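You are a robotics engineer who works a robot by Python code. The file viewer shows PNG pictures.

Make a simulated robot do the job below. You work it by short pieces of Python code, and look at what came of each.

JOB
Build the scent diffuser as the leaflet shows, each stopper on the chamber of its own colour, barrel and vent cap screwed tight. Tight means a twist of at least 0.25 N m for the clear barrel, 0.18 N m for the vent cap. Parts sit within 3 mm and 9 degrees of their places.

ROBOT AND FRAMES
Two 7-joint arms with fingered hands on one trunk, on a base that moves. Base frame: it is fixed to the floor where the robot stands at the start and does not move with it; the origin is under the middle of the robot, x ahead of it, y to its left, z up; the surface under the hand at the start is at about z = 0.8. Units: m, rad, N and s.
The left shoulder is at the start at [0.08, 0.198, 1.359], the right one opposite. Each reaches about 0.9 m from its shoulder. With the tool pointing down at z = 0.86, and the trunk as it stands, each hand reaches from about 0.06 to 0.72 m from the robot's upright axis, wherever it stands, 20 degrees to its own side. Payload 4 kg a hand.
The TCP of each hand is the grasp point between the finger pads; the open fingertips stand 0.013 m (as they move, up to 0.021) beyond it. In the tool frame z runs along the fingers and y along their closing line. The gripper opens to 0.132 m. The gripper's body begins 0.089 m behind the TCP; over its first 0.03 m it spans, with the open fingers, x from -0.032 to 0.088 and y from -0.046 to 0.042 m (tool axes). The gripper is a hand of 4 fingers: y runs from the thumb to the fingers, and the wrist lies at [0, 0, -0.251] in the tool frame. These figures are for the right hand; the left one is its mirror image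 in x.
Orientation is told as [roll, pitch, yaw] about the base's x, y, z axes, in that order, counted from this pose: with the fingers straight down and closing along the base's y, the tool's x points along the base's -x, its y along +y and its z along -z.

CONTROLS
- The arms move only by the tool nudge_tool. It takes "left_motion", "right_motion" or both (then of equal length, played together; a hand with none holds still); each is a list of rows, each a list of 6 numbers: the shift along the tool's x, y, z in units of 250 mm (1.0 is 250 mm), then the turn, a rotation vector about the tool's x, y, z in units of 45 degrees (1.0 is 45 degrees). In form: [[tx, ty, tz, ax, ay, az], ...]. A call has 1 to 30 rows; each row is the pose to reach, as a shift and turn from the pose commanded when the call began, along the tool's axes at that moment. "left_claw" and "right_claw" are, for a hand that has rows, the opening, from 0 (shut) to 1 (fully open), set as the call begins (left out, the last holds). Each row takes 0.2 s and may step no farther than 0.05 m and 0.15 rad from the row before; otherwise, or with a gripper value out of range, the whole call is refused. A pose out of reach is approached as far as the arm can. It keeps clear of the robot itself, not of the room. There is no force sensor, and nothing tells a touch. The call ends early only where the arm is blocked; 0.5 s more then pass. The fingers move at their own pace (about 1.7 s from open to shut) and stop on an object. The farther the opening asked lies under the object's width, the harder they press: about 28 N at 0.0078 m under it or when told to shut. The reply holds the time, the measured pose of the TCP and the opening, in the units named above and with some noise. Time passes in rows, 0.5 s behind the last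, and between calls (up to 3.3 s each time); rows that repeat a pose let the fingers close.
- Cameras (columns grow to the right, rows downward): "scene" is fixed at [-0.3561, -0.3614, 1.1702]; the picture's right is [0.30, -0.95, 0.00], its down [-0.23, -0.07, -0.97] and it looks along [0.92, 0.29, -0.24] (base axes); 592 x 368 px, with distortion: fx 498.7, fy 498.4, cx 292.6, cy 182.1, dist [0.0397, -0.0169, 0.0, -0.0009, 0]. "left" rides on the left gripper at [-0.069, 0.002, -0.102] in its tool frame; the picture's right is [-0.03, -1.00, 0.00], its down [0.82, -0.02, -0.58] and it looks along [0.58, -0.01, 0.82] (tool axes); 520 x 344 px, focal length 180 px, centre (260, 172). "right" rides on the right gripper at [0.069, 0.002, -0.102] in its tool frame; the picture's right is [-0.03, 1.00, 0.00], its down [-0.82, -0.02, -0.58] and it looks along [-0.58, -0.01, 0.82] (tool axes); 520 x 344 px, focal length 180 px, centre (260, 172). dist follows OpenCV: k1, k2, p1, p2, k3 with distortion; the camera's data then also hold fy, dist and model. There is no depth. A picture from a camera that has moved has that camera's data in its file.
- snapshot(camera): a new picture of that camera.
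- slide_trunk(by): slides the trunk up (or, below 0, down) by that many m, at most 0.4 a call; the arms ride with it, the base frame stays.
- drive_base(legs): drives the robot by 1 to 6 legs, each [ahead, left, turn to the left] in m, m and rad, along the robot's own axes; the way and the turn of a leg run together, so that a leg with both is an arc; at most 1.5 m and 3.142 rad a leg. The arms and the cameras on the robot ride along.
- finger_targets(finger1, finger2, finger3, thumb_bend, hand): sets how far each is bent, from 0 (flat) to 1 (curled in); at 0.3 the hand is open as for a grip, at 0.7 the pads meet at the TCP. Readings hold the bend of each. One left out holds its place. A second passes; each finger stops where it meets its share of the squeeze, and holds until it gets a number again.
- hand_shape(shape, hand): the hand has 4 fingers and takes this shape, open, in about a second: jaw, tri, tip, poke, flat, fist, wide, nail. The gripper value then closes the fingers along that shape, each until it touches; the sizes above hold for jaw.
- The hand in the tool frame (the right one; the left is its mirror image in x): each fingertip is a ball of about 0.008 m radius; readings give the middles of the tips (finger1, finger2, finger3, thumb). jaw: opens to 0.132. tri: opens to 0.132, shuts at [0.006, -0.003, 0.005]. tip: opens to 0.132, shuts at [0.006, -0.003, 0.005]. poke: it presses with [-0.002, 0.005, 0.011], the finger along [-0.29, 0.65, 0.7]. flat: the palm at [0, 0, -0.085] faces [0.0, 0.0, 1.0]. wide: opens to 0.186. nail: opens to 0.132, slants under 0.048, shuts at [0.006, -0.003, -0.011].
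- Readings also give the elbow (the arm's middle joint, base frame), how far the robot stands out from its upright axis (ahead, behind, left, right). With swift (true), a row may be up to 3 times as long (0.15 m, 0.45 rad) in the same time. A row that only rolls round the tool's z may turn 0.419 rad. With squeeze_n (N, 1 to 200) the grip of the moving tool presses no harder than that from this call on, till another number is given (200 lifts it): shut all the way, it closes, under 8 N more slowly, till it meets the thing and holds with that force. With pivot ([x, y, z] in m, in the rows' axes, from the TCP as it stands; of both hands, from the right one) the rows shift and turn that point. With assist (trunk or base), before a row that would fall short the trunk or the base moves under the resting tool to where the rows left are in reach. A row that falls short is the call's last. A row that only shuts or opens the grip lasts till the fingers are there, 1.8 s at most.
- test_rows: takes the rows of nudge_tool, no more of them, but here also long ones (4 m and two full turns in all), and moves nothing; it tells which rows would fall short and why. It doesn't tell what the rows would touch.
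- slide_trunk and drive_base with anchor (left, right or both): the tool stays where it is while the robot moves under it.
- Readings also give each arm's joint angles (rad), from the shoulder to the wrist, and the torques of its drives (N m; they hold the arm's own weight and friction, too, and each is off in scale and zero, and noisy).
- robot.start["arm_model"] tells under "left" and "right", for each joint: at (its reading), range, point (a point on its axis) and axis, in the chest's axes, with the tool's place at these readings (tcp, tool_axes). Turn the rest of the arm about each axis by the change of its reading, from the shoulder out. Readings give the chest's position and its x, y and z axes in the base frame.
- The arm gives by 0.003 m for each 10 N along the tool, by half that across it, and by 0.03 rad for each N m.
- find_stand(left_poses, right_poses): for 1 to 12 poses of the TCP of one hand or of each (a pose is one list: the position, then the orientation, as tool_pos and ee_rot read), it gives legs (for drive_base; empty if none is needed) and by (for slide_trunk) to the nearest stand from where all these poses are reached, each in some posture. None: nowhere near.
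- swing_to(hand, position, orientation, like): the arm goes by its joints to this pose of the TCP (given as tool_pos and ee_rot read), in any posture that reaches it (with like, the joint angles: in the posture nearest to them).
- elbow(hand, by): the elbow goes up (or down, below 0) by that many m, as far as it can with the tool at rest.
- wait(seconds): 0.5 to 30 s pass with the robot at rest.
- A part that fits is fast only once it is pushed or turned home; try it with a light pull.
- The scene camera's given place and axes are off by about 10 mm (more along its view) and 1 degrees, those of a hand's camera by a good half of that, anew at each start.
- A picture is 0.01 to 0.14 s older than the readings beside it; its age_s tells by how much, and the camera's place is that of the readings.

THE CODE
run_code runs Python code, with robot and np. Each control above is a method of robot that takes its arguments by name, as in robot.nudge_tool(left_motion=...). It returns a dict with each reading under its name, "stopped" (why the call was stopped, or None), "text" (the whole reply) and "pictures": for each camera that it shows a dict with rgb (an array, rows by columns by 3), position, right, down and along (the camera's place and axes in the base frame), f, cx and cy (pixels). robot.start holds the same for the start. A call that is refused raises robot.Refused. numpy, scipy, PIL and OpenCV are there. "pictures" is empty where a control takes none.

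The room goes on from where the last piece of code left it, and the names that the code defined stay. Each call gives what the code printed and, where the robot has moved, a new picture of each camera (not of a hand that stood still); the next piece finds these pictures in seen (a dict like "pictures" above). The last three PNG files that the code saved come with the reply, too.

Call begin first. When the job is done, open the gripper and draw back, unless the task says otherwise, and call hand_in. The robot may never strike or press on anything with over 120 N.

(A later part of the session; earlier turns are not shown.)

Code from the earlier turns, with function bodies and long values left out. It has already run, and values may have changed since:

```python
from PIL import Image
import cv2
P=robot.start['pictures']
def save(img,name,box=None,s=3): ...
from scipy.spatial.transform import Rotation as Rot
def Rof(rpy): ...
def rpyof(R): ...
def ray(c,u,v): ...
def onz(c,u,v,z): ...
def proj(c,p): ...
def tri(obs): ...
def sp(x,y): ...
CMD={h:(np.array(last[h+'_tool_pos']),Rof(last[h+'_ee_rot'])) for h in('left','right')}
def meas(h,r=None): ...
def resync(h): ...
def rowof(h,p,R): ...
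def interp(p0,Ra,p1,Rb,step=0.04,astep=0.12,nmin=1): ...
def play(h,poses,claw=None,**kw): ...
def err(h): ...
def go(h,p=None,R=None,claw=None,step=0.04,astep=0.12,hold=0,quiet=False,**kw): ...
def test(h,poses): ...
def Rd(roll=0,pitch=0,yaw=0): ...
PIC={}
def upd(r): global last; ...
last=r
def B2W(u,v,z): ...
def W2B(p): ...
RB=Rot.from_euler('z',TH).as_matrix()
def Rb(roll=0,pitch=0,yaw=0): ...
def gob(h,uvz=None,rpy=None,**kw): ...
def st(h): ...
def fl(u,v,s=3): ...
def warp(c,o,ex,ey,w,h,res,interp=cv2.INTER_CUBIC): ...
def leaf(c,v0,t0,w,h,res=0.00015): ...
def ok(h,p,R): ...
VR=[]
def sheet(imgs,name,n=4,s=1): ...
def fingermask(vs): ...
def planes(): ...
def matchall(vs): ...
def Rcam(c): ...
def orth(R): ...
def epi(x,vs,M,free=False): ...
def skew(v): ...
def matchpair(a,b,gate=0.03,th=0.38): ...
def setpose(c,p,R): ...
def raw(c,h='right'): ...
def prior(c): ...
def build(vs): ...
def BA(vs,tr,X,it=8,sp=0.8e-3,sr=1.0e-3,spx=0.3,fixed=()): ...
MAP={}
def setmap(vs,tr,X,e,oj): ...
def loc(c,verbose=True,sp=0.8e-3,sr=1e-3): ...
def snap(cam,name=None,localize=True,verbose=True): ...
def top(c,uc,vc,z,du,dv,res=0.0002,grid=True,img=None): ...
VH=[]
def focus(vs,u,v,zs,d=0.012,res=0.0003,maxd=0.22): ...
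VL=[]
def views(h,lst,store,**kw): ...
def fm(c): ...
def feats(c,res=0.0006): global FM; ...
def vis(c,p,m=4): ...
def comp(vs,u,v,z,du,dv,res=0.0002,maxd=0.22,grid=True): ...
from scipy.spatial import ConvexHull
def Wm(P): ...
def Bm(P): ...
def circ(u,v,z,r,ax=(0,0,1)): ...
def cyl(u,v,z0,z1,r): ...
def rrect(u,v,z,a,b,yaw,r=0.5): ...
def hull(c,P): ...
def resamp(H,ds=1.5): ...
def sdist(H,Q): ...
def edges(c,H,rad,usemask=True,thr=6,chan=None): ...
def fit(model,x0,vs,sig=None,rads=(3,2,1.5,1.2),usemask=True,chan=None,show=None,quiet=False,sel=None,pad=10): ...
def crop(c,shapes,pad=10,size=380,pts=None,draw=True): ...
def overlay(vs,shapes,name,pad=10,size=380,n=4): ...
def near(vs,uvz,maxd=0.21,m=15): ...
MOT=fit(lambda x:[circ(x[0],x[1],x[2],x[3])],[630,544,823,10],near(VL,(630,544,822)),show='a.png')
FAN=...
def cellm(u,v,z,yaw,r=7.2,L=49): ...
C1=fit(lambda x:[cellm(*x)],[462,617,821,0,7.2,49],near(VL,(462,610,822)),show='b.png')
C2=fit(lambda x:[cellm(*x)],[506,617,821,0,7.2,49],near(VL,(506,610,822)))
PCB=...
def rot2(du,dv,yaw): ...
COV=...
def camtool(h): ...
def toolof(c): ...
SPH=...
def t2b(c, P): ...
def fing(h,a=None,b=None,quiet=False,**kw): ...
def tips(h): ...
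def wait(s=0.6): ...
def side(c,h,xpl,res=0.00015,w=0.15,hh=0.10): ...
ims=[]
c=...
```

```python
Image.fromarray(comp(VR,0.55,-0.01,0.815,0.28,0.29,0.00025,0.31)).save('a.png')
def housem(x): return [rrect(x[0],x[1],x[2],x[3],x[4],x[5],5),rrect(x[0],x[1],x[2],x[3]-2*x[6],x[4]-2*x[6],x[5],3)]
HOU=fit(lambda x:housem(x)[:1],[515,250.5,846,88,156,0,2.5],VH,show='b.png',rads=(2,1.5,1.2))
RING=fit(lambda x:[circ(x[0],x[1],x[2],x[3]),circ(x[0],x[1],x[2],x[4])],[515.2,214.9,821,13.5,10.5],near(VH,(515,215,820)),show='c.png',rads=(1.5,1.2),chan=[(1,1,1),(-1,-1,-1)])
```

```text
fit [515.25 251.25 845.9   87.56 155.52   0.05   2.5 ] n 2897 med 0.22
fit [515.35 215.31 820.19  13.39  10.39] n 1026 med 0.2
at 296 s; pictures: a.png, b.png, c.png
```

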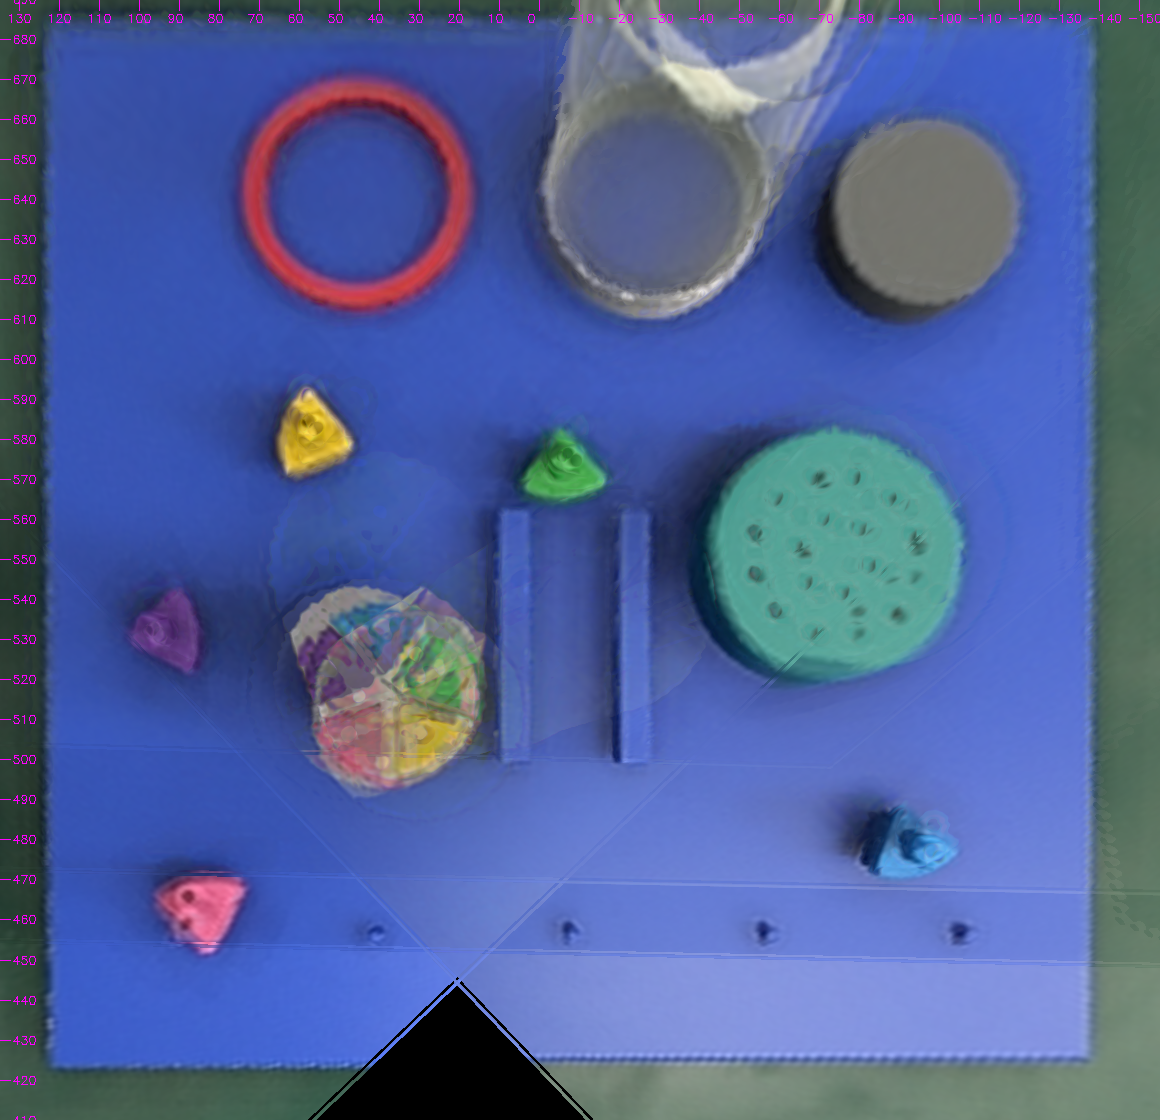

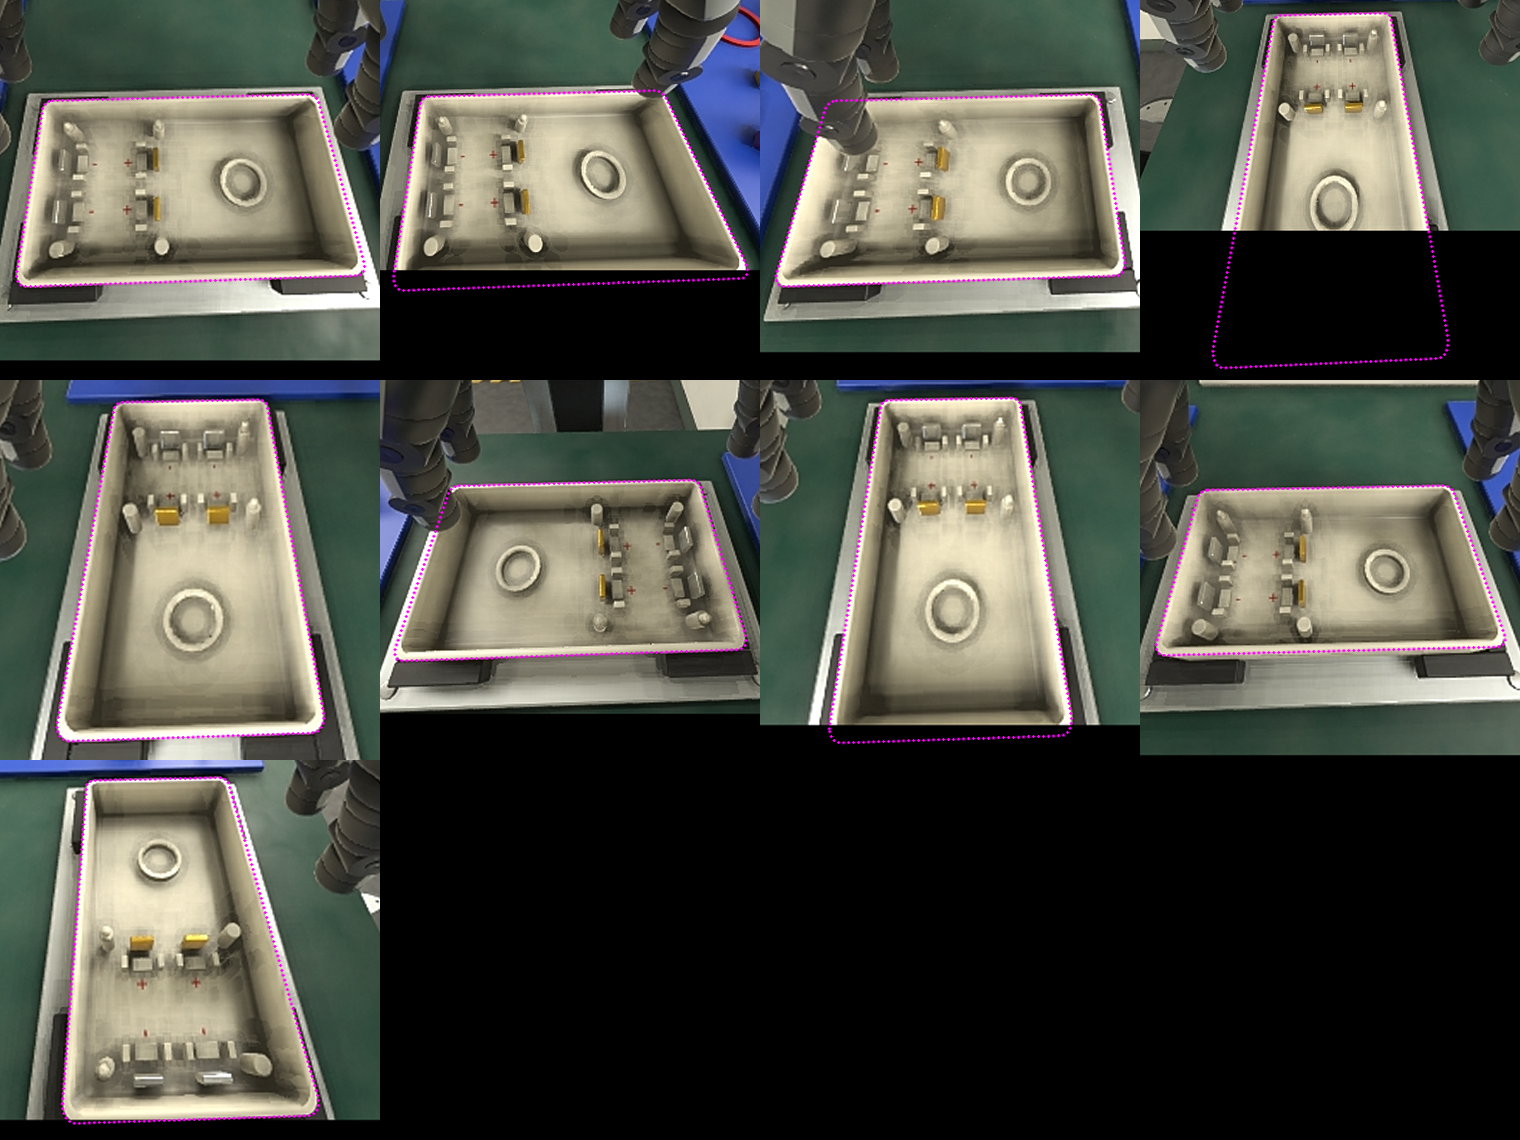

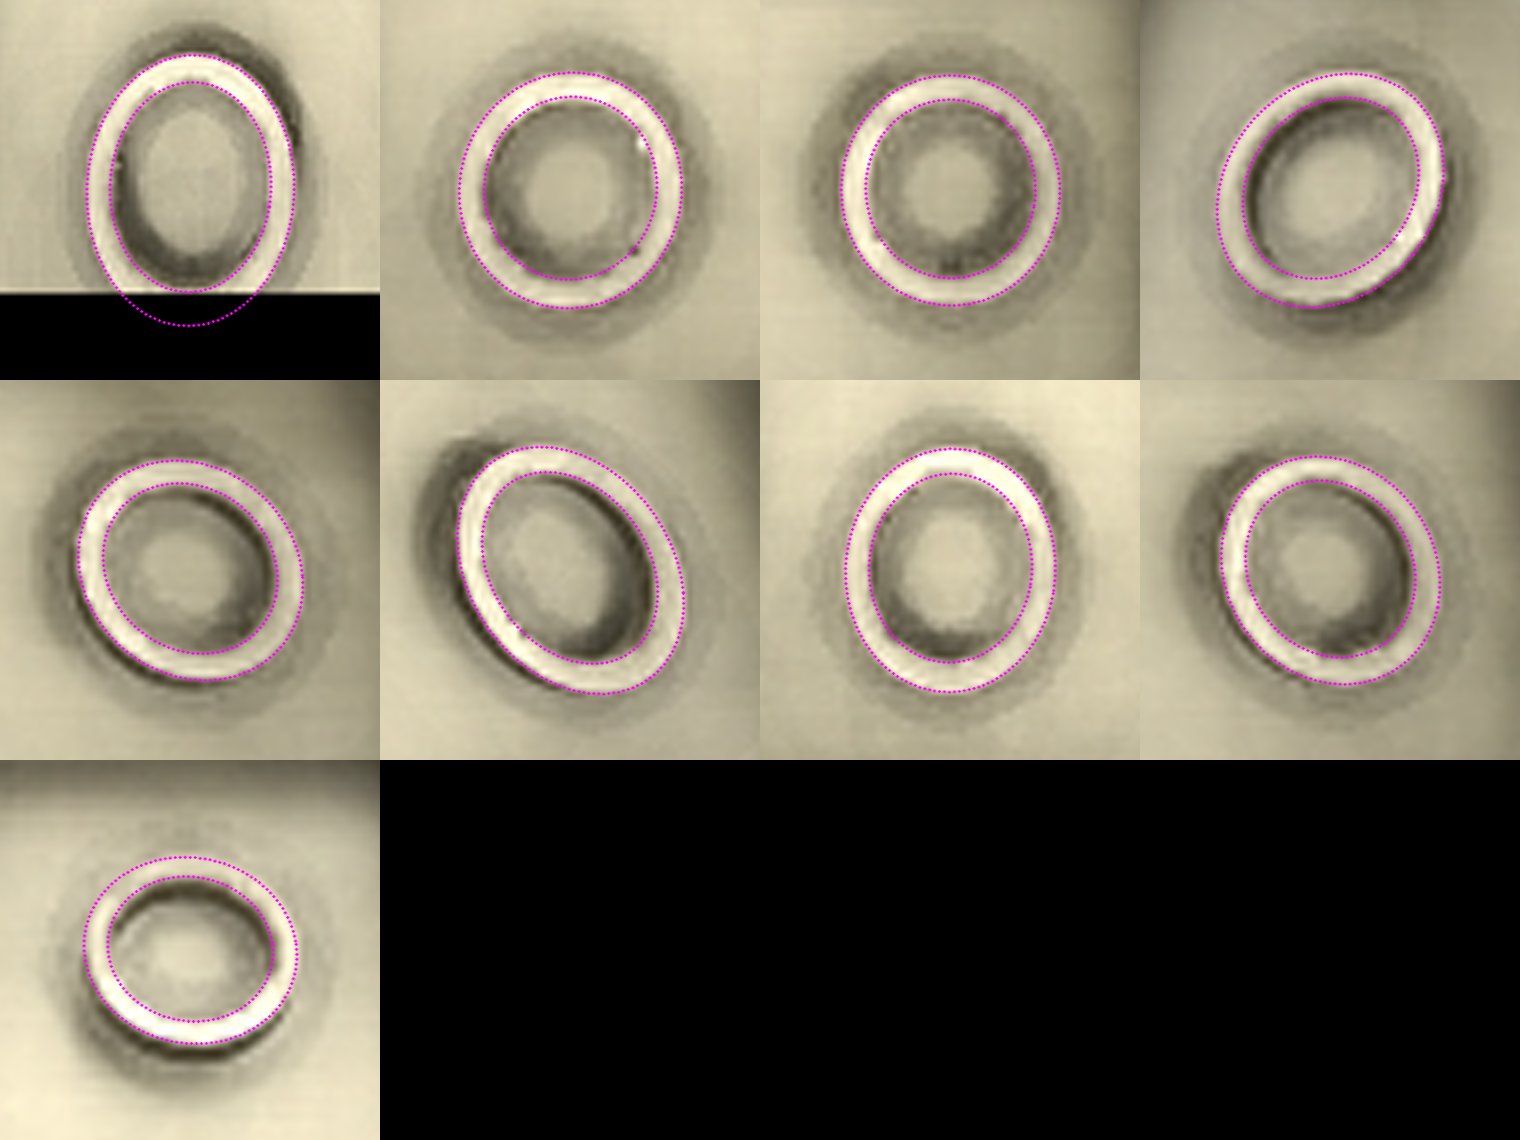

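```python
FT={0:[(68,-57),(91,-33),(103,-13)],0.15:[(65,-53),(85,-25),(90,-3)],0.3:[(63,-52),(74,-18),(74.2,5)],0.45:[(60,-50),(59,-15),(49.4,5)],0.55:[(53,-46),(46,-13),(32.8,5)],0.64:[(45,-43),(33,-11),(17.9,5)],0.7:[(39,-42),(24,-11),(8,5)]}
TT={**FT,0.45:[(57,-52),(57,-17),(49.4,5)],0.55:[(52,-48),(42,-15),(32.8,5)],0.64:[(46,-44),(29,-14),(17.9,5)],0.7:[(42,-42),(20,-13),(8,5)]}
def bend(gap): return 0.7-gap/2/165.5
def handpts(h,b):
    sx=1 if h=='right' else -1; P=[];Rr=[];N=[]
    for k,(x,sy,T) in enumerate([(18,1,FT),(-18,1,FT),(-18,-1,FT),(18,-1,TT)]):
        ks=sorted(T); J=np.array([T[q] for q in ks],float)
        j=np.array([[26,-98]]+[[np.interp(b[k],ks,J[:,i,d]) for d in(0,1)] for i in range(3)])
        for i,r in enumerate((10,9,8)):
            for t in np.linspace(0,1,12):
                y,z=j[i]*(1-t)+j[i+1]*t; P.append((sx*x,sy*y,z));Rr.append(r);N.append('f1 f2 f3 th'.split()[k]+'pmd'[i])
        d=j[3]-j[2];d/=np.linalg.norm(d); n=np.array([d[1],-d[0]]); y,z=j[3]+d*6+n*6
        P.append((sx*x,sy*y,z));Rr.append(1.8);N.append('f1 f2 f3 th'.split()[k]+'nail')
    for x in(-15,15,45,70):
        for y in(-25,25): P.append((sx*x,y,-110));Rr.append(22);N.append('body')
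    return np.array(P),np.array(Rr),N
def box(u0,u1,v0,v1,z1,z0=0): return('b',np.array([u0,v0,z0]),np.array([u1,v1,z1]))
def cy(u,v,r,z1,z0=0): return('c',u,v,r,z0,z1)
OB=dict(mat=box(380,900,-400,720,809),wall=box(0,1000,724,900,2000),floor=box(471,559,173,329,815),wN=box(471.3,474,173.3,329.3,846),wF=box(556.5,559.3,173.3,329.3,846),wR=box(471.3,559.3,173.3,176,846),wL=box(471.3,559.3,326.5,329.3,846),
 fixN=box(460,471,161,341,828),fixF=box(559,570,161,341,828),fixR=box(460,570,161,173,828),fixL=box(460,570,329,341,828),ring=cy(515.3,215.3,13.5,820.3),
 p1=cy(484.3,264.3,3.4,835),p2=cy(484.3,315.3,3.4,835),p3=cy(546,264,3.4,841),p4=cy(546,315.3,3.4,841),gold=box(495,535,265,268,832),neg=box(495,535,317.5,321,832),clip1=box(491,539,272,278,826),clip2=box(491,539,307.5,314,826),
 motor=cy(629.3,543.9,10,834),rail1=box(596,662,517,527,821),rail2=box(596,662,420,430,821),fan=cy(623.7,484.4,24,819),pcb=box(591.5,668.3,585,652,822),pot=cy(646,626,8.5,845),stems=box(601,613,605,642,830),cover=box(487,583,404,565,816.3),collar=cy(536,521,23,830),
 knob=cy(553.9,603.7,12,822),green=cy(555.4,634.8,6,827),orange=cy(464.6,567.4,6,827),led=cy(460.6,416.6,6.2,830),cell1=box(454,468.5,592,642,826.7),cell2=box(498.8,513.3,592,642,826.7),
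 purple=cy(532,92,12,832),pink=cy(463,85,12,832),yellow=cy(580,57,12,832),sgreen=cy(571,-6,12,832),blue=cy(479,-91,12,832),cart=cy(515,36,22,885),barrel=cy(637,-29,29,915),cap=cy(548,-71,32,835),pad=cy(633,-93,24,822),bin=box(750,850,420,570,850))
def sdf(o,P):
    if o[0]=='b': q=np.maximum(o[1]-P,P-o[2])
    else: q=np.c_[np.hypot(P[:,0]-o[1],P[:,1]-o[2])-o[3],np.maximum(o[4]-P[:,2],P[:,2]-o[5])]
    return np.linalg.norm(np.maximum(q,0),axis=1)+np.minimum(q.max(1),0)
def clear(h,p,R,b,skip=(),n=5):
    P,Rr,N=handpts(h,b); Q=Bm(p+(P*1e-3)@R.T); out=[]
    for k,o in OB.items():
        if k in skip: continue
        d=sdf(o,Q)-Rr; out.append((round(float(d.min()),1),k,N[int(d.argmin())]))
    print('clear',sorted(out)[:n]); return sorted(out)
PIN={'left':np.array([-18,0,5.]),'right':np.array([18,0,5.])}
def pose(pt,R,off): return Wm(pt)-R@(np.array(off,float)*1e-3),R
b=bend(26); clear('left',*pose((629.3,543.9,820.5),Rb(0,0,270),PIN['left']),[b,0,0,b],['motor'])
for yaw in (0,10,20,30):
    b=bend(23); clear('left',*pose((515.3,215.3,827.5),Rb(0,0,yaw),PIN['left']),[b,0,0,b])
```

```text
clear [(1.2, 'mat', 'f1nail'), (8.9, 'rail1', 'f1d'), (11.9, 'bin', 'f2nail'), (13.3, 'cell2', 'f3d'), (16.2, 'cover', 'thd')]
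clear [(-2.7, 'wN', 'f2d'), (-1.8, 'wL', 'f2nail'), (-0.8, 'wR', 'thm'), (1.4, 'ring', 'thd'), (2.2, 'floor', 'f1nail')]
clear [(-0.4, 'wR', 'thm'), (1.2, 'wN', 'f2d'), (1.4, 'ring', 'thd'), (2.2, 'floor', 'f1nail'), (8.2, 'mat', 'f1nail')]
clear [(1.0, 'wR', 'thm'), (1.4, 'ring', 'thd'), (2.2, 'floor', 'f1nail'), (8.2, 'mat', 'f1nail'), (8.2, 'purple', 'f3d')]
clear [(1.4, 'ring', 'thd'), (2.2, 'floor', 'f1nail'), (3.1, 'wR', 'thm'), (6.2, 'purple', 'f3d'), (8.2, 'mat', 'f1nail')]
at 296 s; pictures: none, as the robot has not moved
```

```python
def handmask(c,bends,extra=2.5):
    P,Rr,N=handpts(c['hand'],bends); Q=Wm(t2b(c,P)); m=np.zeros((344,520),np.uint8)
    for q,r,n in zip(Q,Rr,N):
        if n=='body': continue
        d=(q-c['position'])@c['along']
        if d<0.02: continue
        H=proj(c,q+(r+extra)*1e-3*SPH[::3]); cv2.fillConvexPoly(m,np.round(H[ConvexHull(H).vertices]).astype(np.int32),1)
    m[318:]=1
    return m
def fused(c):
    p0,R0_=prior(c); pc,Rc=camtool(c['hand']); p,R=c['tcp']
    return (p0+p+R@pc)/2,orth(R0_+R@Rc)
def addmask(c,shapes,d=2):
    m=np.zeros((344,520),np.uint8)
    for P in shapes: cv2.fillConvexPoly(m,np.round(hull(c,P)).astype(np.int32),1)
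    return fm(c)|cv2.dilate(m,np.ones((2*d+1,2*d+1),np.uint8))
STAT=[]
def loc(c,verbose=True,sp=0.55e-3,sr=0.9e-3,shapes=None,occl=()):
    p0,Rp=fused(c); setpose(c,p0,Rp); shapes=STAT if shapes is None else shapes
    fm0=fm(c)
    if len(occl): c['fm']=addmask(c,occl)
    c['F']=feats(c); XX=[];UV=[]
    for pi in range(2):
        a=c['F'][pi]
        if a is None: continue
        D=np.sqrt(np.maximum(2-2*a[2]@MAP[pi][1].T,0)); pr=proj(c,MAP['X'])[MAP[pi][2]]
        G=np.linalg.norm(a[1][:,None]-pr[None],axis=2); D=np.where((G<4)&MAP['ok'][MAP[pi][2]][None],D,9)
        jj=D.argmin(1); g=D.min(1)<0.4
        XX+=list(MAP['X'][MAP[pi][2][jj[g]]]);UV+=list(a[1][g])
    XX=np.array(XX).reshape(-1,3);UV=np.array(UV).reshape(-1,2); x=np.zeros(6)
    sh=[(P,ch) for P,ch in shapes if ((Wm(P)-p0)@Rp[:,2]).min()>0.03 and np.linalg.norm(Wm(P).mean(0)-p0)<0.25]
    def setx(x): setpose(c,p0+x[:3]*1e-3,Rp@Rot.from_rotvec(x[3:]*1e-3).as_matrix())
    def res(x,E):
        setx(x); return (proj(c,XX)-UV),np.concatenate([sdist(hull(c,P),q) for (P,ch),q in zip(sh,E) if len(q)]+[np.zeros(0)])
    for sc,rad in ((1.5,2.5),(0.8,2),(0.4,1.5),(0.3,1.2),(0.3,1.2)):
        setx(x); E=[edges(c,hull(c,P),rad,chan=ch) for P,ch in sh]
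        r,re=res(x,E); w=1/np.sqrt(1+(r**2).sum(1)/sc**2)/max(sc,0.4)*((r**2).sum(1)<(5*sc)**2); we=1/np.sqrt(1+re**2/sc**2)/max(sc,0.8)
        def f(x):
            r,re=res(x,E); return np.r_[(r*w[:,None]).ravel(),re*we,x[:3]*1e-3/sp,x[3:]*1e-3/sr]
        f0=f(x); J=np.stack([(f(x+0.05*np.eye(6)[k])-f0)/0.05 for k in range(6)],1); x=x-np.linalg.lstsq(J,f0,rcond=None)[0]
    r,re=res(x,E); r=np.linalg.norm(r,axis=1); c['fm']=fm0
    if verbose: print('loc',c['hand'],'pts',int((r<0.6).sum()),'/',len(r),'edges',int((np.abs(re)<0.5).sum()),'/',len(re),'shift',np.round(RB.T@x[:3],1),np.round(x[3:],1))
    return c
MAP['ok']=np.ones(len(MAP['X']),bool)
def forget(u0,u1,v0,v1):
    Q=Bm(MAP['X']); MAP['ok']&=~((Q[:,0]>u0)&(Q[:,0]<u1)&(Q[:,1]>v0)&(Q[:,1]<v1))
def snap(cam,name=None,localize=True,verbose=True,held=None,shapes=None):
    r=robot.snapshot(camera=cam); c=r['pictures'][cam]
    if cam!='scene':
        c['tcp']=meas(cam); c['cmd']=CMD[cam]; c['tips']=np.array(last[cam+'_fingertips'])*1e3; raw(c,cam); setpose(c,*fused(c))
        c['fm']=handmask(c,last[cam+'_bend'])
        if localize: loc(c,verbose,shapes=shapes,occl=[t2b(c,P) for P in held] if held else ())
    if name: PIC[name]=c
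    return c
WH=(1,1,1);BK=(-1,-1,-1)
SH=dict(rim=(rrect(*HOU[:6],5),None),ringo=(circ(*RING[:4]),WH),ringi=(circ(*RING[:3],RING[4]),BK),
  cover=(rrect(*COV[:6],5),WH),ch1=(circ(COV[6],COV[7],COV[2],COV[8]),BK),ch2=(circ(COV[9],COV[10],COV[2],COV[8]),BK),ch3=(circ(COV[11],COV[12],COV[2],COV[13]),BK),
  pcb=(rrect(*PCB[:6],2),None),fan=(circ(*FAN[:4]),None),fani=(circ(*FAN[:3],FAN[4]),BK),cell1=(cellm(*C1),None),cell2=(cellm(*C2),None),motor=(circ(*MOT),WH))
STAT=list(SH.values())
def gone(*ks):
    global STAT
    for k in ks: SH.pop(k,None); OB.pop(k,None)
    STAT=list(SH.values())
def goto(h,pt,R,off,via=True,**kw):
    p,R=pose(pt,R,off); kw.setdefault('quiet',True); return go(h,p,R,**kw)
def rebase(c):
    # take the seen tool pose as the commanded one, so the next move corrects the error
    h=c['hand']; p,R=toolof(c); e=Bm(p-CMD[h][0]); er=np.degrees(RB.T@Rot.from_matrix(R@CMD[h][1].T).as_rotvec()); CMD[h]=(p,R)
    print('true-cmd',np.round(e,2),np.round(er,2))
def where(c,off): return t2b(c,[off])[0]
def view(c,name,box=(130,40,390,230),s=6): 
    im=c['rgb'][box[1]:box[3],box[0]:box[2]][::-1,::-1]; save(im,name,None,s)
gob('right',(0.53,0.10,0.98),(0,0,60),quiet=True); gob('right',(0.52,-0.03,1.0),(0,0,0))
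b=bend(30); fing('left',b,0.0,quiet=True)
goto('left',(629.3,543.9,890),Rb(0,0,270),PIN['left']); goto('left',(629.3,543.9,848),Rb(0,0,270),PIN['left']); wait(1); tips('left')
c=snap('left'); rebase(c); print(where(c,PIN['left'])); view(c,'a.png')
```

```text
right uvz [ 0.5197 -0.0299  0.9992] rpy [ 0.2  0.  -0.1] w 0.1308 err mm [-0.3  0.1 -0.8] deg [ 0.2 -0.  -0.1] q [ 0.14 -0.45  1.33  1.15  1.95  2.75  0.23]
bend [0.6, 0.0, 0.0, 0.6] w 0.0319 [[-18.1, 25.3, 5.8], [17.4, 104.2, -13.0], [18.0, -101.9, -13.7], [-17.2, -21.9, 4.9]]
loc left pts 9 / 10 edges 643 / 719 shift [-0.1  0.2 -0.8] [-0.4 -0.2 -0.1]
true-cmd [ 1.65 -2.   -0.97] [-0.01  0.01 -0.01]
[630.9417 541.9013 847.0322]
at 305 s; pictures: scene, right, left, a.png
```

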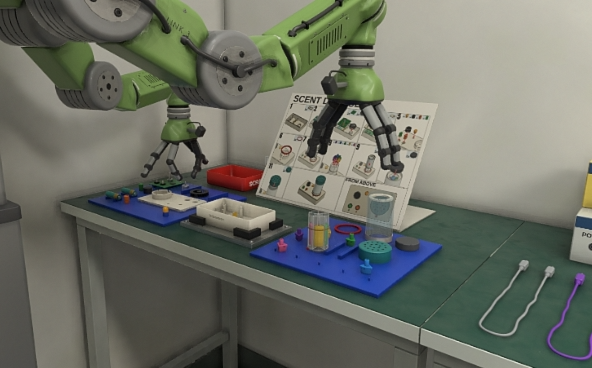

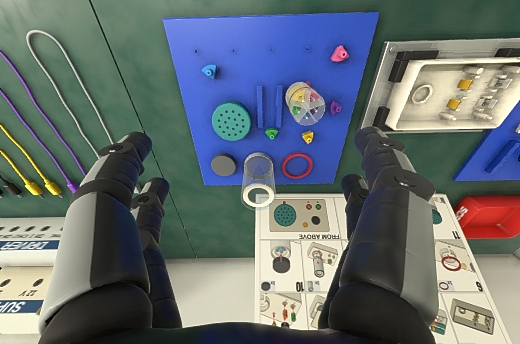

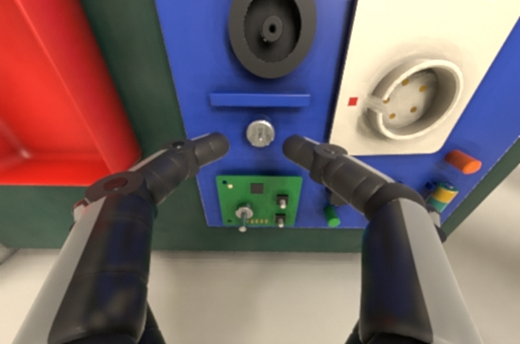

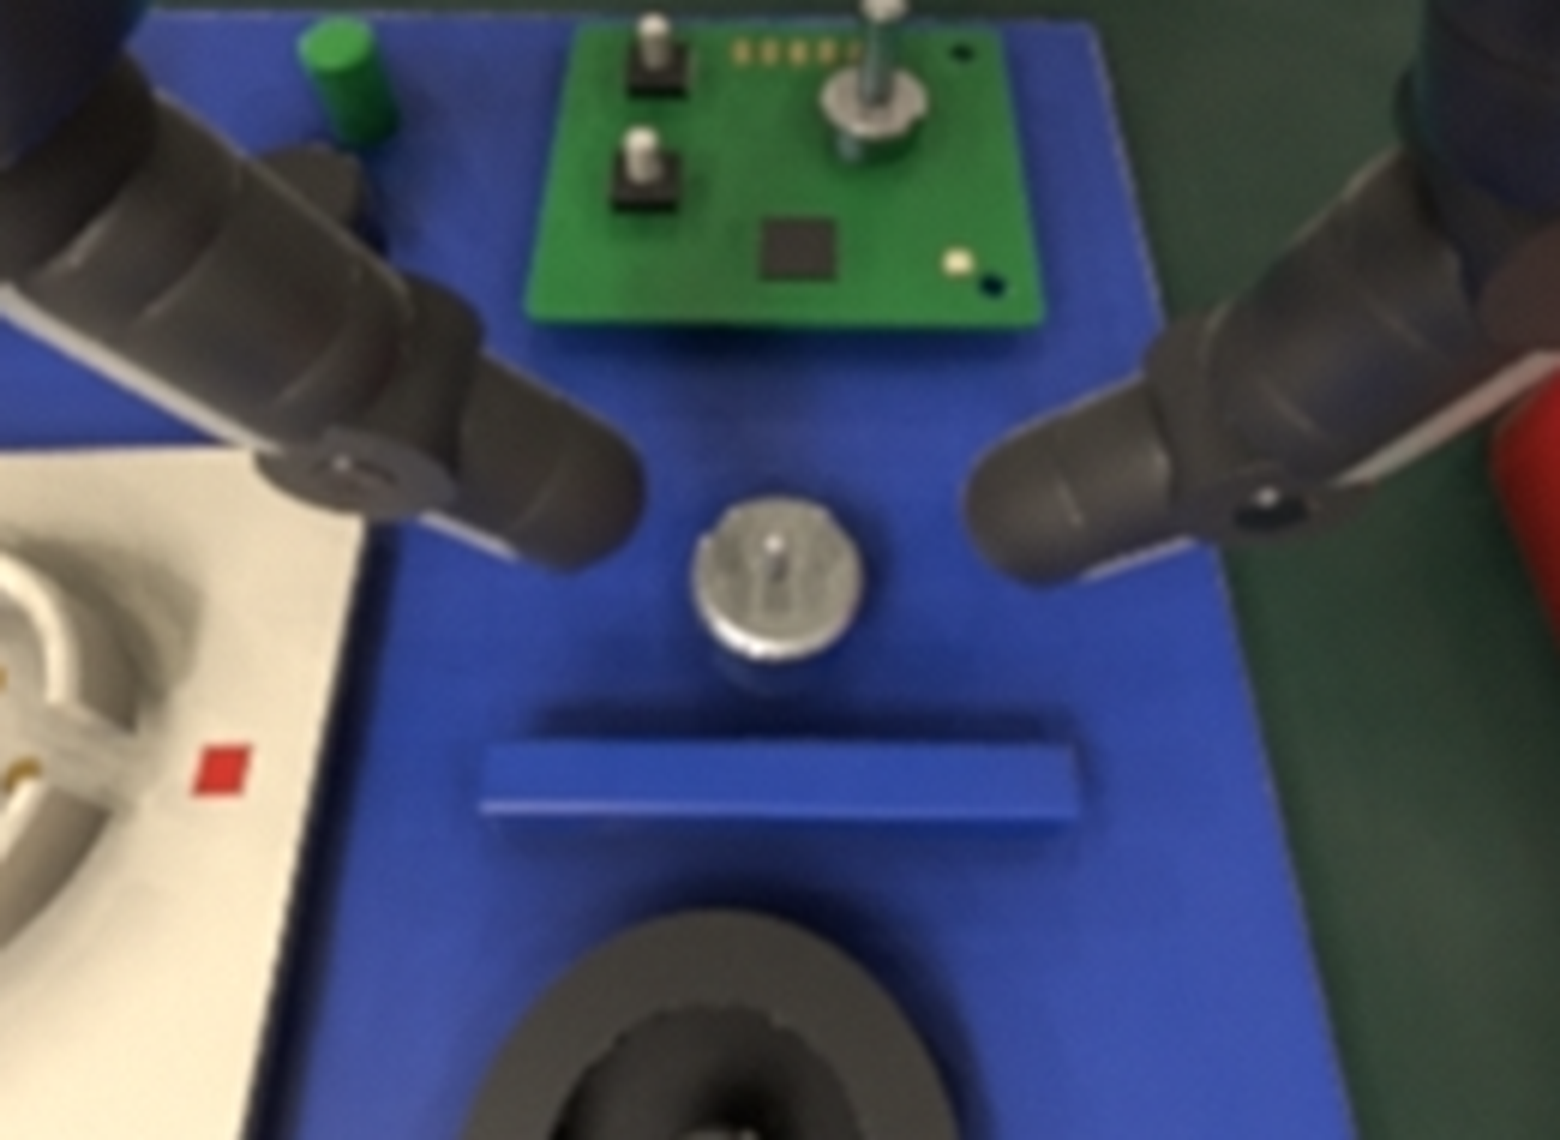

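```python
print('bin',focus(VL,0.735,0.57,np.arange(0.81,0.87,0.001),0.03,0.0005,0.35),Bm(onz(c,141,150,0.845)),Bm(onz(c,92,60,0.81)))
def fittips(c,idx=(0,3),show=None):
    out=[]
    for i in idx:
        t=c['tips'][i]; sg=np.sign(t[1])
        def sel(cc,k,q):
            ce=proj(cc,Wm(t2b(cc,[t])[0])); inw=proj(cc,Wm(t2b(cc,[t+[0,-sg*8,3]])[0]))-ce; d=q-ce
            return d@inw/np.linalg.norm(inw)/np.linalg.norm(d,axis=1)>0.15
        x=fit(lambda x:[t2b(c,np.array([x[0],x[1],t[2]])+7.8*SPH)],t[:2],[c],sig=[2,2],usemask=False,sel=sel,quiet=True,rads=(2.5,1.5,1.2)); out.append([x[0],x[1],t[2]])
    print('tips seen',np.round(out,1).tolist())
    if show: overlay([c],[t2b(c,np.array(t)+7.8*SPH) for t in out],show)
    return np.array(out)
goto('left',(629.3,543.9,835),Rb(0,0,270),PIN['left']); wait(); tips('left')
c=snap('left'); rebase(c); print(where(c,PIN['left'])); fittips(c,show='a.png')
```

```text
bin (np.float64(0.81), np.float64(0.88), 13) [703.7128 546.6714 845.    ] [737.6115 501.0572 810.    ]
bend [0.6, 0.0, 0.0, 0.6] w 0.0319 [[-18.1, 25.3, 5.8], [17.4, 104.2, -13.0], [18.0, -101.9, -13.7], [-17.2, -21.9, 4.9]]
loc left pts 12 / 16 edges 634 / 735 shift [ 0.8  0.4 -0.3] [-0.4  0.2  0.4]
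true-cmd [-1.94  0.52  1.77] [ 0.01  0.02 -0.02]
[627.3493 544.4233 836.7655]
tips seen [[-18.4, 25.2, 5.8], [-17.7, -22.8, 4.9]]
at 307 s; pictures: scene, left, a.png
```

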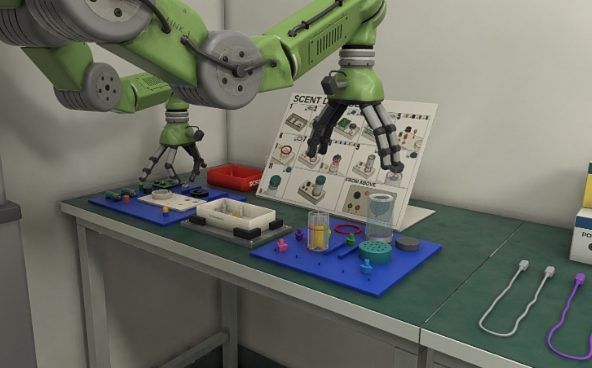

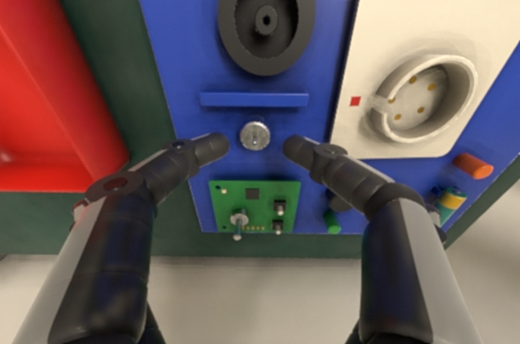

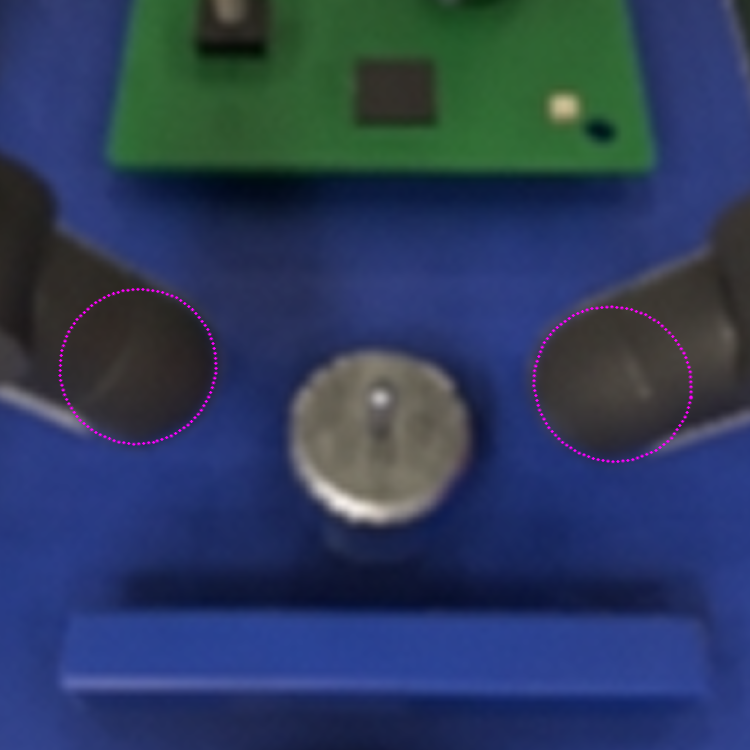

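```python
Image.fromarray(np.hstack([comp(VL,0.76,0.50,z,0.16,0.2,0.0004,0.35) for z in(0.835,0.845)])).save('a.png')
CMD0=CMD['left']; c0=c
def probe(h,d,R=None,w=0.6,**kw):
    p0,R0_=CMD[h]; go(h,p0+Wm(d),quiet=True,**kw)
    if w: wait(w)
    c=snap(h,verbose=False); p,R=toolof(c)
    print(d,'true-cmd',np.round(Bm(p-CMD[h][0]),2),np.round(np.degrees(RB.T@Rot.from_matrix(R@CMD[h][1].T).as_rotvec()),2),'chest',np.round(Bm(last['chest position']),1),np.round(last[h+'_joint angles'],3))
    return c
for d in [(0,0,0),(0,0,3),(0,0,0),(1,0,0),(1,0,0),(-1,0,0),(0,1,0),(0,-1,0),(0,0,-1),(0,0,-1),(0,0,-1),(0,0,10),(0,0,-5),(0,0,-5)]: c=probe('left',d)
```

```text
(0, 0, 0) true-cmd [ 0.03 -0.03  0.04] [ 0.  0. -0.] chest [  78.1  223.  1378.8] [0.307 0.384 0.169 1.121 2.45  2.058 2.152]
(0, 0, 3) true-cmd [-0.32  0.5  -0.76] [-0.04 -0.03  0.03] chest [  78.1  222.9 1378.8] [0.309 0.38  0.175 1.126 2.443 2.068 2.145]
(0, 0, 0) true-cmd [-0.38  0.48 -0.76] [-0.04 -0.04  0.03] chest [  78.1  223.  1378.8] [0.309 0.38  0.175 1.126 2.443 2.068 2.145]
(1, 0, 0) true-cmd [ 0.05  0.89 -0.78] [0.01 0.   0.05] chest [  78.1  223.  1378.8] [0.309 0.387 0.171 1.119 2.447 2.063 2.147]
(1, 0, 0) true-cmd [ 0.05  1.17 -1.69] [-0.02 -0.02  0.02] chest [  78.1  223.  1378.8] [0.309 0.393 0.168 1.114 2.45  2.056 2.15 ]
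(-1, 0, 0) true-cmd [-0.05  1.14 -0.67] [-0.04  0.01  0.03] chest [  78.1  223.  1378.8] [0.309 0.387 0.173 1.121 2.445 2.065 2.145]
(0, 1, 0) true-cmd [ 0.22  1.14 -1.37] [ 0.02 -0.06  0.02] chest [  78.1  222.9 1378.8] [0.311 0.391 0.169 1.115 2.449 2.059 2.147]
(0, -1, 0) true-cmd [-0.13  0.96 -1.34] [ 0.   -0.01  0.  ] chest [  78.1  223.  1378.8] [0.309 0.387 0.171 1.119 2.447 2.061 2.149]
(0, 0, -1) true-cmd [ 0.05  0.62 -1.2 ] [ 0.   -0.02  0.01] chest [  78.1  223.  1378.8] [0.309 0.389 0.169 1.117 2.45  2.058 2.15 ]
(0, 0, -1) true-cmd [-0.14  0.83 -1.14] [-0.02 -0.01  0.02] chest [  78.1  223.  1378.8] [0.309 0.389 0.168 1.115 2.452 2.054 2.152]
(0, 0, -1) true-cmd [-0.16  0.83 -0.15] [-0.03 -0.01  0.02] chest [  78.1  223.  1378.8] [0.309 0.389 0.168 1.115 2.452 2.054 2.152]
(0, 0, 10) true-cmd [-0.97  0.43 -0.61] [-0.02 -0.05  0.02] chest [  78.1  222.9 1378.8] [0.309 0.375 0.19  1.136 2.426 2.098 2.128]
(0, 0, -5) true-cmd [ 0.89  1.21 -0.56] [-0.01 -0.04  0.04] chest [  78.2  223.  1378.8] [0.309 0.389 0.175 1.119 2.442 2.072 2.143]
(0, 0, -5) true-cmd [ 1.1   0.87 -1.52] [ 0.01 -0.01 -0.02] chest [  78.1  223.  1378.8] [0.309 0.396 0.162 1.108 2.457 2.044 2.159]
at 322 s; pictures: scene, a.png
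```

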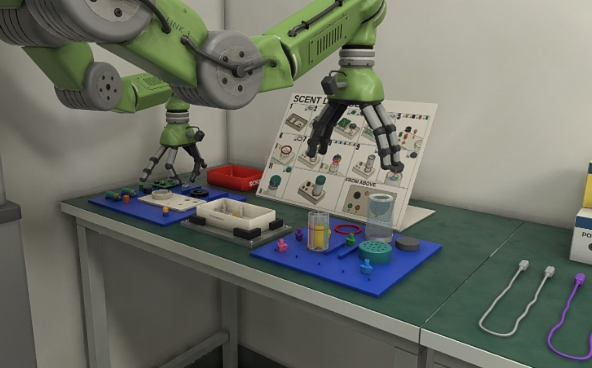

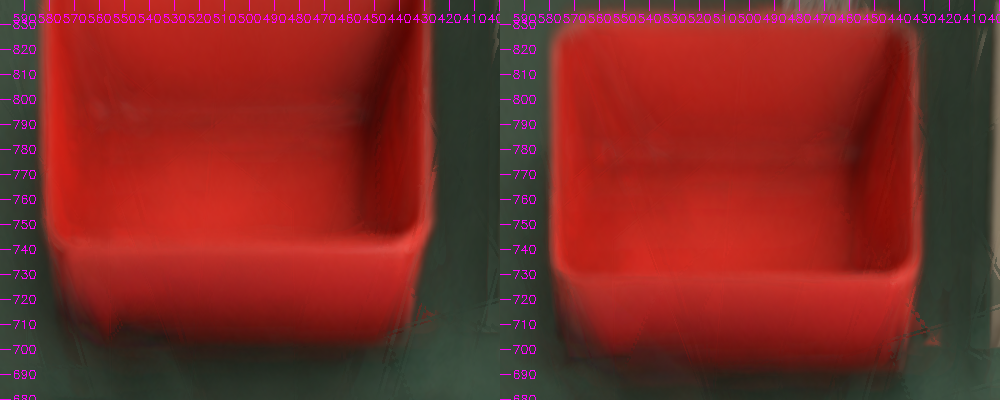

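```python
goto('left',(629.3,543.9,865),Rb(0,0,270),PIN['left'])
vs=[c for c in VL if vis(c,Wm((740,500,848)),20)]
BIN=fit(lambda x:[rrect(*x,10)],[778,505,848,102,148,0],vs,rads=(3,2,1.5),chan=(1,-1,0))
wait(); c=snap('left'); overlay([c0,c],[rrect(*BIN,10)],'a.png')
OB['bin']=box(BIN[0]-BIN[3]/2,BIN[0]+BIN[3]/2,BIN[1]-BIN[4]/2,BIN[1]+BIN[4]/2,BIN[2]+1)
clear('left',*toolof(c0),[0.6,0,0,0.6],['motor'])
clear('left',*pose((629.3,543.9,820.5),Rb(0,0,270),PIN['left']),[0.6,0.25,0,0.6],['motor'])
s=snap('scene'); save(np.hstack([P['scene']['rgb'][150:230,190:280],s['rgb'][150:230,190:280]]),'b.png',None,8)
```

```text
fit [790.56 505.34 839.63 108.82 150.87  -0.07] n 1464 med 0.21
loc left pts 10 / 12 edges 599 / 663 shift [-0.3 -0.3 -0. ] [-0.4 -0.7 -0. ]
clear [(7.2, 'bin', 'f2d'), (15.5, 'rail1', 'f1d'), (17.5, 'mat', 'f1nail'), (19.5, 'cover', 'thnail'), (24.3, 'cell2', 'f3d')]
clear [(1.2, 'mat', 'f1nail'), (8.9, 'rail1', 'thd'), (13.2, 'cover', 'thd'), (13.3, 'cell2', 'f3d'), (19.1, 'bin', 'f2nail')]
at 323 s; pictures: scene, left, a.png, b.png
```

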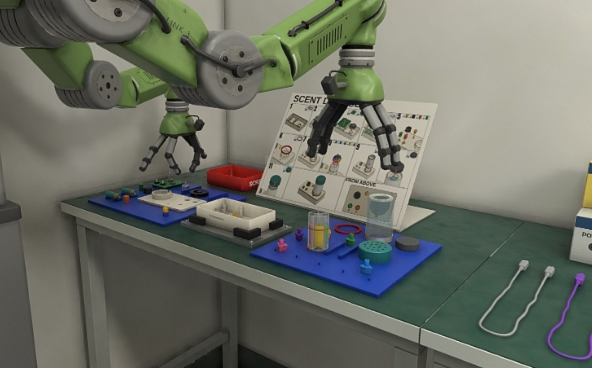

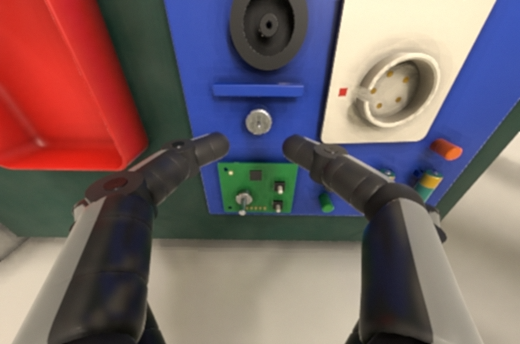

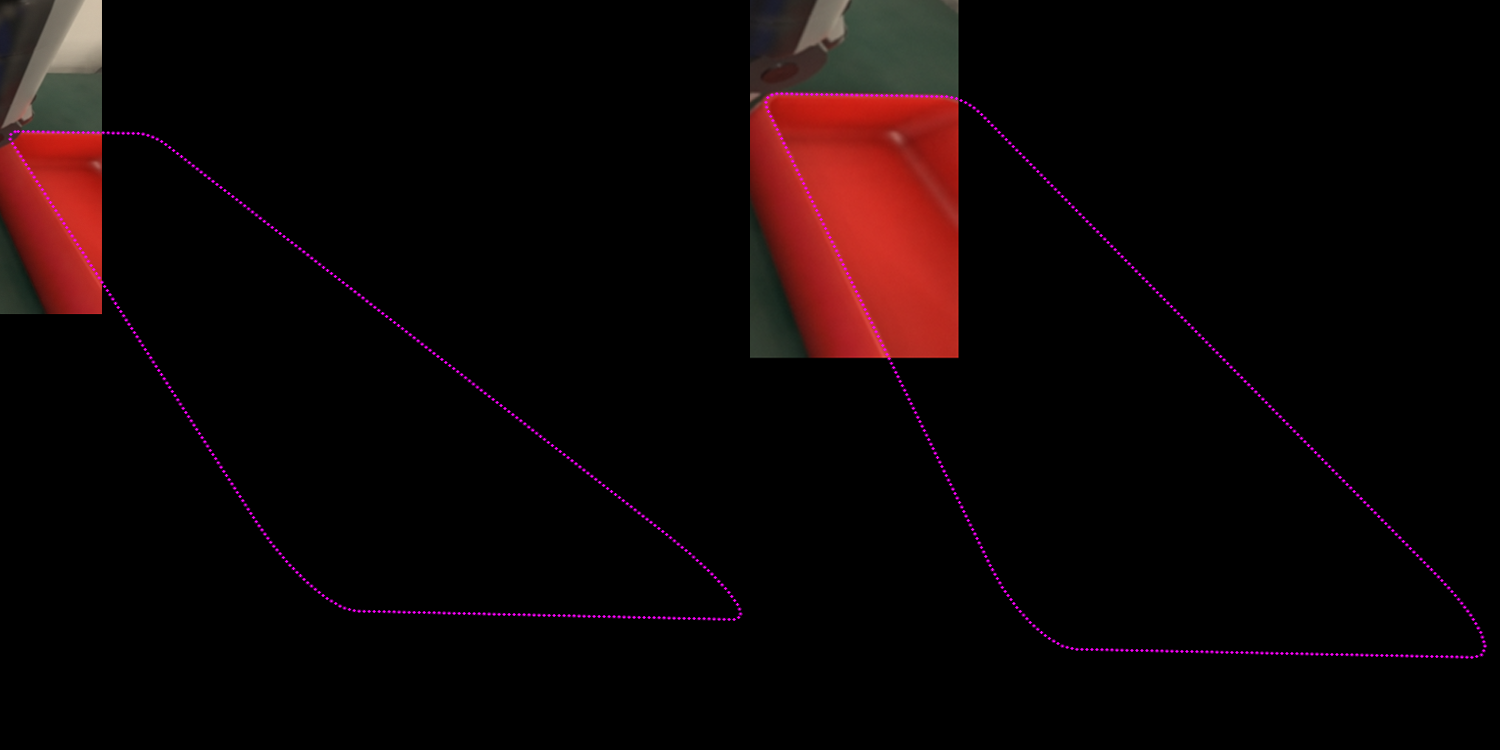

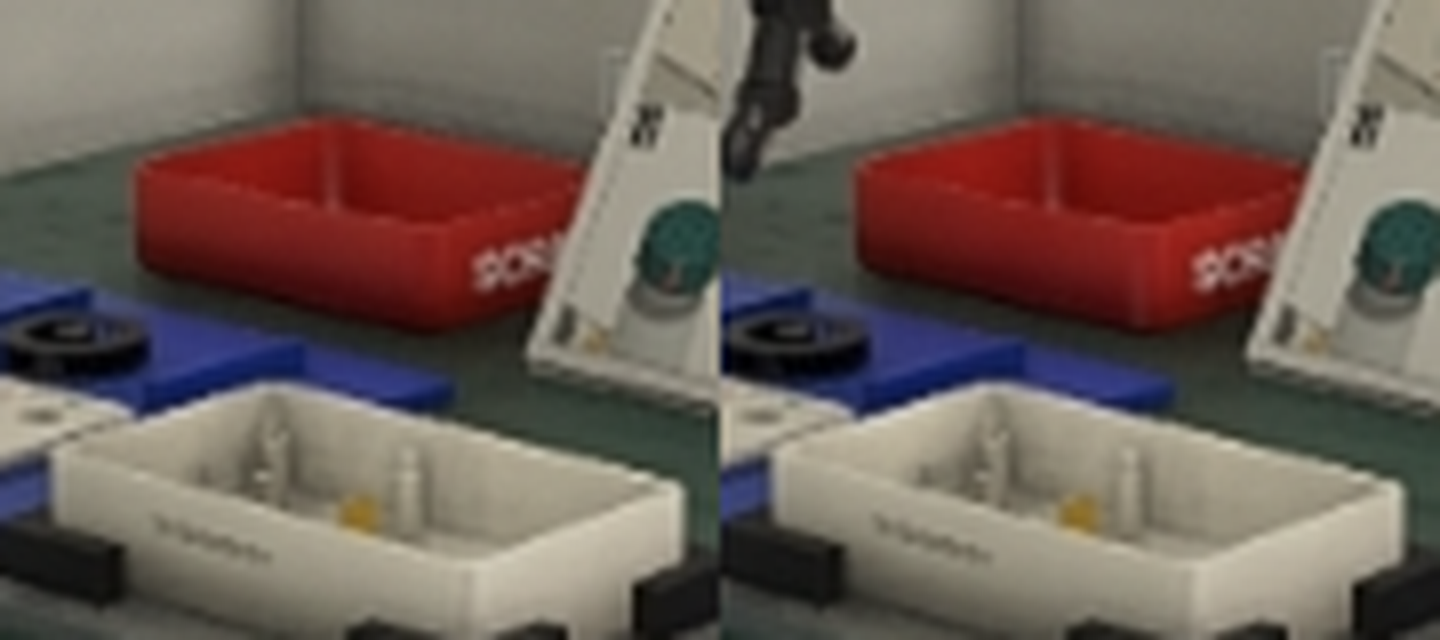

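```python
def servo(h,pt,R,off,tol=0.4,ztol=0.7,n=4,held=None,step=0.01,atol=0.3,**kw):
    for i in range(n):
        r=goto(h,pt,R,off,step=step,**kw); wait(0.5)
        c=snap(h,verbose=False,held=held); p,Rt=toolof(c); e=where(c,off)-np.array(pt); er=np.degrees(RB.T@Rot.from_matrix(Rt@R.T).as_rotvec())
        print('  servo err',np.round(e,2),np.round(er,2))
        CMD[h]=(p,Rt)
        if r.get('stopped') or np.abs(e).max()>5: print('  large error'); break
        if np.abs(e[:2]).max()<tol and abs(e[2])<ztol and np.abs(er).max()<atol: break
    return c
R=Rb(0,0,280); off=PIN['left']+[0,0.7,0]
clear('left',*pose((629.3,543.9,820.5),R,off),[0.6,0,0,0.6],['motor'])
goto('left',(629.3,543.9,850),R,off,squeeze_n=10)
c=servo('left',(629.3,543.9,835),R,off,tol=0.8,ztol=1.5)
c=servo('left',(629.3,543.9,821),R,off)
PIC['m_pre']=c; tips('left')
fing('left',0.69); wait(1.5); tips('left')
c=snap('left','m_grip'); view(c,'a.png')
x=fit(lambda x:[circ(x[0],x[1],MOT[2],MOT[3])],MOT[:2],[c],chan=WH,usemask=False,show='b.png')
```

```text
clear [(1.2, 'mat', 'f1nail'), (4.4, 'rail1', 'thd'), (12.5, 'bin', 'f2d'), (13.0, 'cover', 'thd'), (13.8, 'collar', 'f3d')]
  servo err [ 0.68  0.65 -0.6 ] [ 0.    0.16 -0.07]
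  servo err [0.37 0.3  0.16] [ 0.27 -0.18 -0.09]
bend [0.6, 0.0, 0.0, 0.6] w 0.0299 [[-18.1, 25.3, 5.8], [17.4, 104.2, -13.0], [18.0, -101.9, -13.7], [-18.1, -20.3, 2.7]]
bend [0.58, 0.0, 0.0, 0.69] w 0.016 [[-18.0, 25.8, 8.8], [17.4, 104.2, -13.0], [18.0, -101.9, -13.7], [-18.1, -5.4, 2.2]]
bend [0.57, 0.0, 0.0, 0.73] w 0.0159 [[-18.4, 28.0, 9.7], [17.4, 104.2, -13.0], [18.0, -101.9, -13.7], [-18.1, -2.8, 1.0]]
loc left pts 5 / 8 edges 583 / 661 shift [ 0.4  0.7 -0.4] [-0.8  0.7 -0.2]
fit [629.37 543.08] n 12 med 0.23
at 330 s; pictures: scene, left, a.png, b.png
```

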